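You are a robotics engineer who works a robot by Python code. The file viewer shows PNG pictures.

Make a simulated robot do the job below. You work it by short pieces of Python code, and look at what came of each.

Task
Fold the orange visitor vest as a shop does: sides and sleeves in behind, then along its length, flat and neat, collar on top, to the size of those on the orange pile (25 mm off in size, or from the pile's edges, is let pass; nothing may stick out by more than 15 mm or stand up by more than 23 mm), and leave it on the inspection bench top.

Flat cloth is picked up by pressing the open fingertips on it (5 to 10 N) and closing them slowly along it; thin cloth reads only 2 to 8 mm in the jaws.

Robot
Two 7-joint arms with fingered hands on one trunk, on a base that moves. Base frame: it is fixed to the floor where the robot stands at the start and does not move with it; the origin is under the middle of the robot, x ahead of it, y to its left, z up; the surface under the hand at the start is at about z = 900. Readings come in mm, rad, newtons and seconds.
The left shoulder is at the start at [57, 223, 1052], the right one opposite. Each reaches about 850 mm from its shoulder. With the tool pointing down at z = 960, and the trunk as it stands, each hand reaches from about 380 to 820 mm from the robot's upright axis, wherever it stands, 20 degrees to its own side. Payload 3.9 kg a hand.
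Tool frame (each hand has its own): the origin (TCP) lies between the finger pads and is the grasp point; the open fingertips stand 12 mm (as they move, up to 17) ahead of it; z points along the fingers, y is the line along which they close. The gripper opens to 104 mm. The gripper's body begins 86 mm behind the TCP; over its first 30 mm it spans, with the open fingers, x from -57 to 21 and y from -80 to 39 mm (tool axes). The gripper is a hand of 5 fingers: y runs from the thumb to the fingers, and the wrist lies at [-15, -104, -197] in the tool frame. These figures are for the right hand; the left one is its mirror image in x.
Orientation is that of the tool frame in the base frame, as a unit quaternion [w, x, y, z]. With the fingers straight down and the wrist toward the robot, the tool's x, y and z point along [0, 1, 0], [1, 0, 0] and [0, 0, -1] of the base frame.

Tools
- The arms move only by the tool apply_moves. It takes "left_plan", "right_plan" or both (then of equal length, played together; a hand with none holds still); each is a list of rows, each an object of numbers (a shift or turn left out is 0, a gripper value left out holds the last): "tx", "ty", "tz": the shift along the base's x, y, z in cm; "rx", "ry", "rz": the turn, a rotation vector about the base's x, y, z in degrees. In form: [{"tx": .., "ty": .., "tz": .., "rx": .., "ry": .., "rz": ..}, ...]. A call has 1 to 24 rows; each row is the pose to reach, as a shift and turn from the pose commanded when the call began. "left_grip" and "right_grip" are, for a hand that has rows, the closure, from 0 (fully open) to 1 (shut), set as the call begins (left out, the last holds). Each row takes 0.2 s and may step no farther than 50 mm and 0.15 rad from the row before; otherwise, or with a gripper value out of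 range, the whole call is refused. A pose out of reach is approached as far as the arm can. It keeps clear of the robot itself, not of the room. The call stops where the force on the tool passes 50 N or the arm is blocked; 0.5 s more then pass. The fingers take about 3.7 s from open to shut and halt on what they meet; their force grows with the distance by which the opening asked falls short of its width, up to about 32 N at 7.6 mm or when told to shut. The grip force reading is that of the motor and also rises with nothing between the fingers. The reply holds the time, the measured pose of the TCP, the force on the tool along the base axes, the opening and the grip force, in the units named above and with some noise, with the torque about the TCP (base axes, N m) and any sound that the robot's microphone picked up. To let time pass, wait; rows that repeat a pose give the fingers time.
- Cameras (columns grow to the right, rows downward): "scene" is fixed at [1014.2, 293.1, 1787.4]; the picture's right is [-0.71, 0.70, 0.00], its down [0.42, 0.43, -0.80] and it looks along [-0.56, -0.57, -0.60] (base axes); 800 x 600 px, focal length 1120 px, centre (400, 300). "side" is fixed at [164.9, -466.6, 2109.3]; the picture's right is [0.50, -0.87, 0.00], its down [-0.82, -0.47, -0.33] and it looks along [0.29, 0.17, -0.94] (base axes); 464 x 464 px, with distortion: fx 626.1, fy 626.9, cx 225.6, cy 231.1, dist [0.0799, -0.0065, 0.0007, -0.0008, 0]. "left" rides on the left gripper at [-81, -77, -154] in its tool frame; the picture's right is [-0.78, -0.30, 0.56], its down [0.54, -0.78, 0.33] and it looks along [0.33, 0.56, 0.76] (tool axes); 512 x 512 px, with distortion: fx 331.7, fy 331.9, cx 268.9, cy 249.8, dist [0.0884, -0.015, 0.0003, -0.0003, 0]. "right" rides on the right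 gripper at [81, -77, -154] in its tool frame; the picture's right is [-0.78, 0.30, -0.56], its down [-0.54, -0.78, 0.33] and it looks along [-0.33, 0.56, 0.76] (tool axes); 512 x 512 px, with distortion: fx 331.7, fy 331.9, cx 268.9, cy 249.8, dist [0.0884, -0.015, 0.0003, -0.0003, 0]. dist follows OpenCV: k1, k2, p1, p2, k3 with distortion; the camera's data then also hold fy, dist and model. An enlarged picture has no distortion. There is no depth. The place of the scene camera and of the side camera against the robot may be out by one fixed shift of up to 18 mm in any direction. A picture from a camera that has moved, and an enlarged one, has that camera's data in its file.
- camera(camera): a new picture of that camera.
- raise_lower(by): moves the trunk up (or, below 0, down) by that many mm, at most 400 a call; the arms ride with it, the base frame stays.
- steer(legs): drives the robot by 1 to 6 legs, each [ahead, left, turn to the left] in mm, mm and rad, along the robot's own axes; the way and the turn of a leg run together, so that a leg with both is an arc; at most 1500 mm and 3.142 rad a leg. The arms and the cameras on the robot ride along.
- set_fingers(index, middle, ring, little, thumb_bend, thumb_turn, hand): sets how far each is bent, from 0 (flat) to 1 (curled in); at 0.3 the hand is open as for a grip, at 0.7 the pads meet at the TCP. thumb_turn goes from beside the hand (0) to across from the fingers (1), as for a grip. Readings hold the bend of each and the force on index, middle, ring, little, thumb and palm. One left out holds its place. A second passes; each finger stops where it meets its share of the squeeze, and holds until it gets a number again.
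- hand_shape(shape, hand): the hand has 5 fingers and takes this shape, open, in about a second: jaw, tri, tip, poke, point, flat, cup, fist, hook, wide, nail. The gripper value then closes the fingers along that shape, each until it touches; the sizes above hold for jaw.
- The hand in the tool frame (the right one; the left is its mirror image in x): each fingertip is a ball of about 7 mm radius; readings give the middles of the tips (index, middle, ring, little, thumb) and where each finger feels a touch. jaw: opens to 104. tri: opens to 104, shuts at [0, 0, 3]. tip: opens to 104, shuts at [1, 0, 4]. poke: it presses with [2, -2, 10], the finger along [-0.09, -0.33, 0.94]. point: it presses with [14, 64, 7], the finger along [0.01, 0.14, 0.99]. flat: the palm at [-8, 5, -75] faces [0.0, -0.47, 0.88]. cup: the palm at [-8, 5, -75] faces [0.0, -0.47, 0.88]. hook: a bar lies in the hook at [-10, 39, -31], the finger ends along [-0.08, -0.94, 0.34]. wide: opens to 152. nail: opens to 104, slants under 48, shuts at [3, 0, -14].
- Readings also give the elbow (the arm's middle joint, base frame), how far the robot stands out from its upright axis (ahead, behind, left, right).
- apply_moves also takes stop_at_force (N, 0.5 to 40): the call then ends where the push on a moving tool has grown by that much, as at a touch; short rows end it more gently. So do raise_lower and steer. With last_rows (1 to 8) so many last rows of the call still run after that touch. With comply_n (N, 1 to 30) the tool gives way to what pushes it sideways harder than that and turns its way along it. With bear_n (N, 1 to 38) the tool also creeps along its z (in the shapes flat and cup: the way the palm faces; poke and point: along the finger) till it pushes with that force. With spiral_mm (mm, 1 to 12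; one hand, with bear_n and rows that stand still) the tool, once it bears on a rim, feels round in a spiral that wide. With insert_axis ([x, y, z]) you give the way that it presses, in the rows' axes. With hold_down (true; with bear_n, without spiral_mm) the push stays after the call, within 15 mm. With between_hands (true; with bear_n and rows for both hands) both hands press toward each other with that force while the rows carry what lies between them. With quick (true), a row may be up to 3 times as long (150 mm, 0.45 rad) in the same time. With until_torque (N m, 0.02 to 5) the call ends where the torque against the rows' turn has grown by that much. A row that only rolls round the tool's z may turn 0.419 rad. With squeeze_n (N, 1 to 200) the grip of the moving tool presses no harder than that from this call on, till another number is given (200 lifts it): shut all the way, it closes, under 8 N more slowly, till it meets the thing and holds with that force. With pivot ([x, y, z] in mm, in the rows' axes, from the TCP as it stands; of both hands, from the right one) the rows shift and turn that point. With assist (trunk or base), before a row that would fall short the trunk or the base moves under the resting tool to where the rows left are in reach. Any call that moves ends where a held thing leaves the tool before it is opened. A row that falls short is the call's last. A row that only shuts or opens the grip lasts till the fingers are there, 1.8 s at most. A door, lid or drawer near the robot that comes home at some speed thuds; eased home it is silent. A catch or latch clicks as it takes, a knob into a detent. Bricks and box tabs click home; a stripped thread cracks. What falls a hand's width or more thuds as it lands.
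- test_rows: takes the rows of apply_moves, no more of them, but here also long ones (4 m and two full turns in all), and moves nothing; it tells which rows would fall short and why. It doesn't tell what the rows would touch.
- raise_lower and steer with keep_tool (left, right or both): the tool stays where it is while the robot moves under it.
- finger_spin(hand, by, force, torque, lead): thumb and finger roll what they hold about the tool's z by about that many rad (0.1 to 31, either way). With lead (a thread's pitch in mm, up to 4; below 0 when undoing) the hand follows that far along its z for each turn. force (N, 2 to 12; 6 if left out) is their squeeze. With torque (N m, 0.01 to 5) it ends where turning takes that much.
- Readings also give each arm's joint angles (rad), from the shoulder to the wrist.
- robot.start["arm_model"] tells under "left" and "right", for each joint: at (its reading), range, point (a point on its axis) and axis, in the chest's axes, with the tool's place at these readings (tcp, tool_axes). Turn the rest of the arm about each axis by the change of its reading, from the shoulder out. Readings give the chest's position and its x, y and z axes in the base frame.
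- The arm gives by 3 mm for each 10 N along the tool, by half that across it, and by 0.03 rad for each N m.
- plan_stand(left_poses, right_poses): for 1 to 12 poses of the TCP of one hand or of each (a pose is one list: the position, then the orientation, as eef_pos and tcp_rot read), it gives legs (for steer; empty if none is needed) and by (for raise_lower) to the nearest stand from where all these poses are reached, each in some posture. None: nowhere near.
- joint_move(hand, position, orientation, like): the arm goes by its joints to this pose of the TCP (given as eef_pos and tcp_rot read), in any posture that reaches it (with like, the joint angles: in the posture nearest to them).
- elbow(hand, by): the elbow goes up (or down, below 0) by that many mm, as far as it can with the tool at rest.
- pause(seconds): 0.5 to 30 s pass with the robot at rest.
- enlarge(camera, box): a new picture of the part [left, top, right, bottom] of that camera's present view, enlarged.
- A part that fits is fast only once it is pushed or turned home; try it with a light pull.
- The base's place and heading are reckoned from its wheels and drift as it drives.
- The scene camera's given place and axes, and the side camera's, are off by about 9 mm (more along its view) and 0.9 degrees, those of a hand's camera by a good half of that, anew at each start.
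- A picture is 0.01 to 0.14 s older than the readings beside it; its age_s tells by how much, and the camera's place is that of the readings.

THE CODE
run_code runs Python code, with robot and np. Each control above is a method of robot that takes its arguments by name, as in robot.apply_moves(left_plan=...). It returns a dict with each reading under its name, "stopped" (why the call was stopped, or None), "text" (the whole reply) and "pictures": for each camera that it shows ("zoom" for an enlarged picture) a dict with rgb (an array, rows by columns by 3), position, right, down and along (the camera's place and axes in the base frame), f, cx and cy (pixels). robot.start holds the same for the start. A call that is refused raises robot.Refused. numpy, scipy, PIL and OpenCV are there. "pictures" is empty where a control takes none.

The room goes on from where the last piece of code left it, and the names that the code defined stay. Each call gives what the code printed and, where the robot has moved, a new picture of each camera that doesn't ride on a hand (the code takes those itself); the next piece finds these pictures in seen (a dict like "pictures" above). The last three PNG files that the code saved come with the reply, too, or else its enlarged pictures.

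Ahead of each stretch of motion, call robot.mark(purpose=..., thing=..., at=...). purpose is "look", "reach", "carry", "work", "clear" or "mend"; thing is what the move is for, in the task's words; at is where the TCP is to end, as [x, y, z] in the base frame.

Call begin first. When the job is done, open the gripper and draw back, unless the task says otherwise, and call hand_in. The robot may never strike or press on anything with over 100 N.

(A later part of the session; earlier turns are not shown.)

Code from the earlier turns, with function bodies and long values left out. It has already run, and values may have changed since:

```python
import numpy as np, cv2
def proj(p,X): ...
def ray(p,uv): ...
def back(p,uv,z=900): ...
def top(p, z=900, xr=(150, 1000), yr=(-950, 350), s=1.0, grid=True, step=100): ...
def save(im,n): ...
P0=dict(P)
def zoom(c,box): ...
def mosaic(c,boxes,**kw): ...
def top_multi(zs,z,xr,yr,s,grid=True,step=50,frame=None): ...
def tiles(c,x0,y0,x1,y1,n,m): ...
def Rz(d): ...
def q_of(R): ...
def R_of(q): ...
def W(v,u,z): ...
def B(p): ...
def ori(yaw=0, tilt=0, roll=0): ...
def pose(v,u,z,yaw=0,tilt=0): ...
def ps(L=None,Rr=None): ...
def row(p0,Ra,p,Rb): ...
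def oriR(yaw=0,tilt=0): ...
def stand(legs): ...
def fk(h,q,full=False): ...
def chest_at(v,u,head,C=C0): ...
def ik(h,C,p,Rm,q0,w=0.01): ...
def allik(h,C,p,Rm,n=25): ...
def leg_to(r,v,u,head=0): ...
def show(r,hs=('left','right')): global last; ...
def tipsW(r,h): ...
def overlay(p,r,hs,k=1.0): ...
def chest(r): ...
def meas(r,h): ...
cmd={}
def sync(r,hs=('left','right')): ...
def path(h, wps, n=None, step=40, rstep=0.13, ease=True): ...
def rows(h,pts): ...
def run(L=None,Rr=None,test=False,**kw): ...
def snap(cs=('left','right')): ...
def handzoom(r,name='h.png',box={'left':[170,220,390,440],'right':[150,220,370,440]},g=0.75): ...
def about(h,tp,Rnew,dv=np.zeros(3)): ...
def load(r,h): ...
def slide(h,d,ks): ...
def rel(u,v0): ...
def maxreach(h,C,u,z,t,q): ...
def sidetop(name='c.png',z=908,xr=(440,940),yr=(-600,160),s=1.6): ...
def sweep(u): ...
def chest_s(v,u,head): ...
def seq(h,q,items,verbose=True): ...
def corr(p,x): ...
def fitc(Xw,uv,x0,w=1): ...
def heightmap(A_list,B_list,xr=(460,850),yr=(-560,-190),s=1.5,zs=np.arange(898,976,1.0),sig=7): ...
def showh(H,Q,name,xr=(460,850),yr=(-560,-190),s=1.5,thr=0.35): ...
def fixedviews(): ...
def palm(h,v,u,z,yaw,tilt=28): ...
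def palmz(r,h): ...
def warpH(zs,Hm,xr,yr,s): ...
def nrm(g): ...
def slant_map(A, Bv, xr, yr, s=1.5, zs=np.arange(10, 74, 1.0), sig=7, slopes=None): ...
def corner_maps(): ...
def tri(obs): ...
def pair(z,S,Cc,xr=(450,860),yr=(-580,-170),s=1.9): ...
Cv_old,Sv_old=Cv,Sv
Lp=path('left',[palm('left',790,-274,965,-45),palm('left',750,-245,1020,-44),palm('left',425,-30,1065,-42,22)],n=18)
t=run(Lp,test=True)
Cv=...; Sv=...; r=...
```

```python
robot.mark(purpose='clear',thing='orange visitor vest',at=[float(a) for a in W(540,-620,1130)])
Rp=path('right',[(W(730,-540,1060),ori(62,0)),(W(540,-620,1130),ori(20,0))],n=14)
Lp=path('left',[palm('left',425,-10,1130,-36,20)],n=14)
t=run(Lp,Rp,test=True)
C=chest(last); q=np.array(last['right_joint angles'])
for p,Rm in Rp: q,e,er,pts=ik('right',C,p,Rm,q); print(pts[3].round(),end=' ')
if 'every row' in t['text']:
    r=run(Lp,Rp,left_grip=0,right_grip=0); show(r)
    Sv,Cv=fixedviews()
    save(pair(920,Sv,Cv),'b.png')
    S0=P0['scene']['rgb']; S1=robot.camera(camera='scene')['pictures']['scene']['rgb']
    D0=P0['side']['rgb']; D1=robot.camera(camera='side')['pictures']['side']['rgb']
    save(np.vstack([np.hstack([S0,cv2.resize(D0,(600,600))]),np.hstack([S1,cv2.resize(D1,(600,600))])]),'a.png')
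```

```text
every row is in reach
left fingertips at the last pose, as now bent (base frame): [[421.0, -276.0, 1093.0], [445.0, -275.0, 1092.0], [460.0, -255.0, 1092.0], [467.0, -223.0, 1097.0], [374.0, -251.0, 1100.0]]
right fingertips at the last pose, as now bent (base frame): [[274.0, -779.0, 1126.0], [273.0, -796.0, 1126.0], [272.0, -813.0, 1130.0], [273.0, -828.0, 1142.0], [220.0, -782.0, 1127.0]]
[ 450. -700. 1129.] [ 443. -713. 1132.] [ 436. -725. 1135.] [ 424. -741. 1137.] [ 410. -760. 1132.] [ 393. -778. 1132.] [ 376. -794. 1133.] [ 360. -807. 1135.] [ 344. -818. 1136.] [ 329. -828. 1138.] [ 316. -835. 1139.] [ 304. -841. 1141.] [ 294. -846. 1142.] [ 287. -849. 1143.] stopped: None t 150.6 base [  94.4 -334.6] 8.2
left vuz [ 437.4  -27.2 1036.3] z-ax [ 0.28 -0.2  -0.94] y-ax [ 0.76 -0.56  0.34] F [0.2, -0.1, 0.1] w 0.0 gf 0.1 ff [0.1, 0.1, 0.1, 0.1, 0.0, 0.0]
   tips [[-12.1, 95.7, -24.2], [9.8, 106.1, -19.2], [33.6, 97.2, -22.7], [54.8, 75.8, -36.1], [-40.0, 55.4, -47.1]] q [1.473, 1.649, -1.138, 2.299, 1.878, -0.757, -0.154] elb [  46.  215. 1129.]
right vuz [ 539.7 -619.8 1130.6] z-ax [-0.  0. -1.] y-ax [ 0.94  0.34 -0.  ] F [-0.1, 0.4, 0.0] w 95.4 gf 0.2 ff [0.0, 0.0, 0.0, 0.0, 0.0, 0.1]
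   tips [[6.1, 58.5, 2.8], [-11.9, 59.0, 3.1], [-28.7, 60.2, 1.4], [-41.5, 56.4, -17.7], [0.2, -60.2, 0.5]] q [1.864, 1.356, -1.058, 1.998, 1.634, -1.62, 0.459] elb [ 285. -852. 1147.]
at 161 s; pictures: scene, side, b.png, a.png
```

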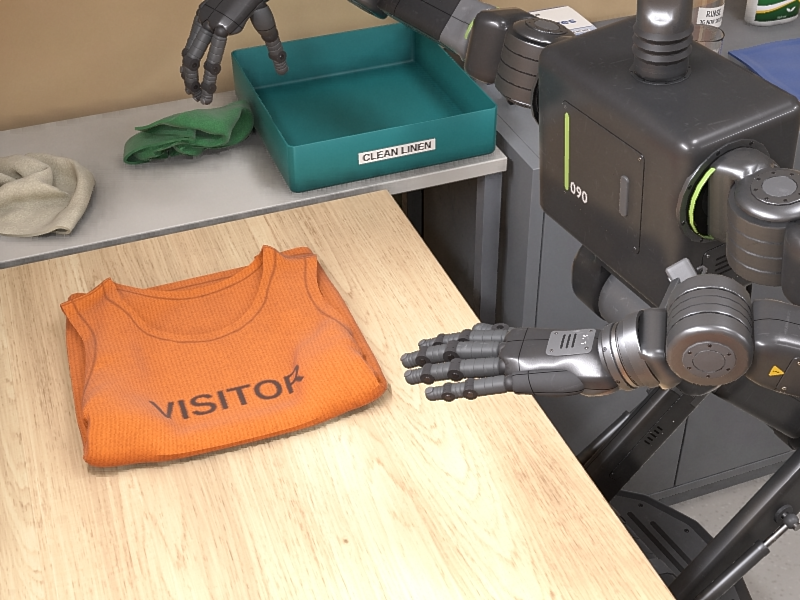

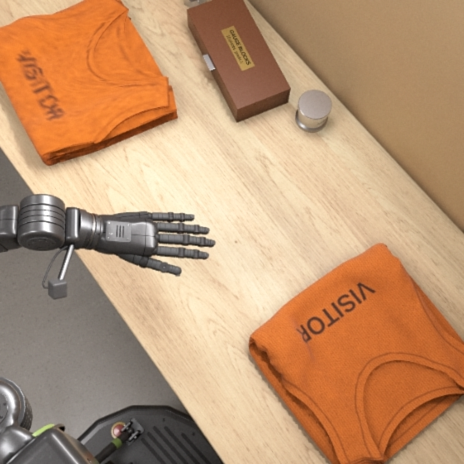

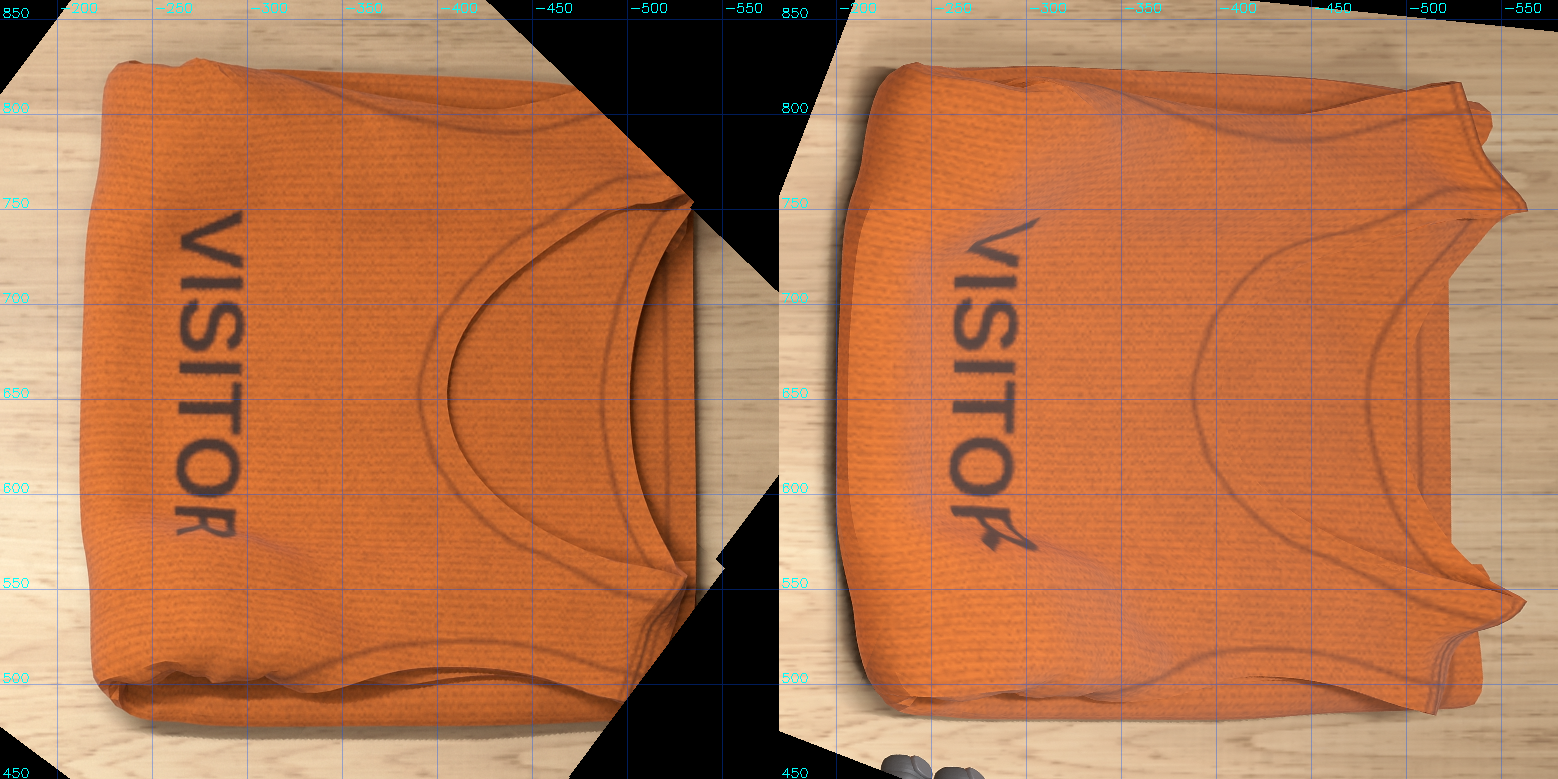

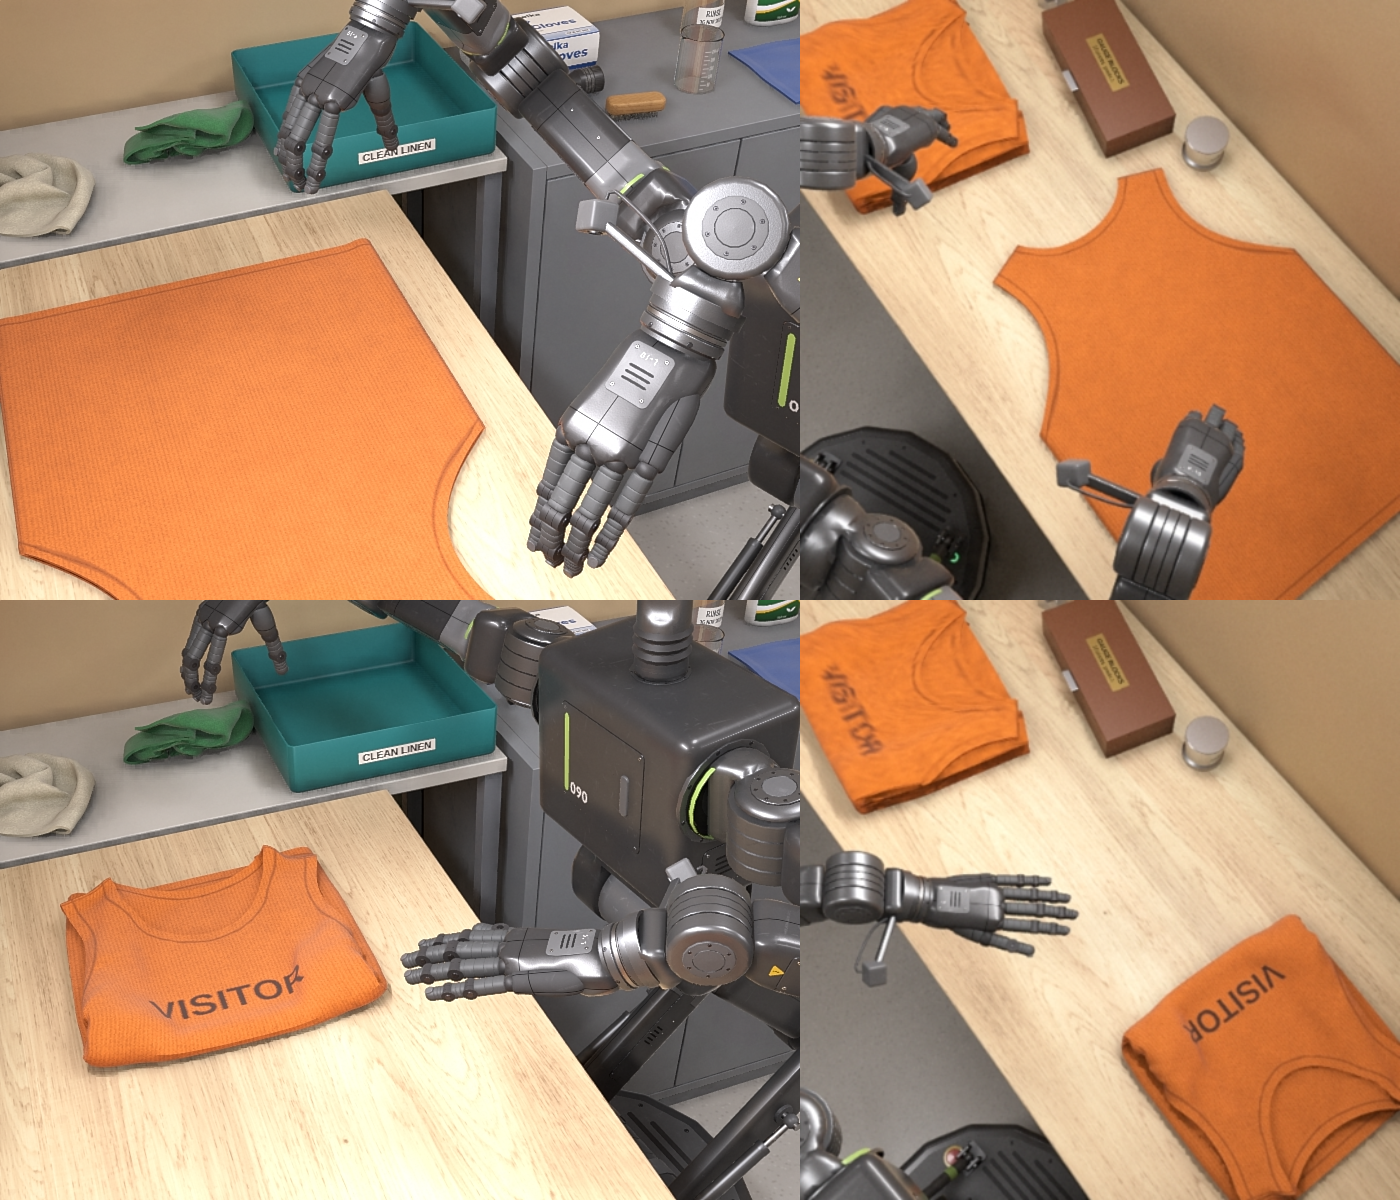

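Request:
hand_in()

```text
Handed in.
```

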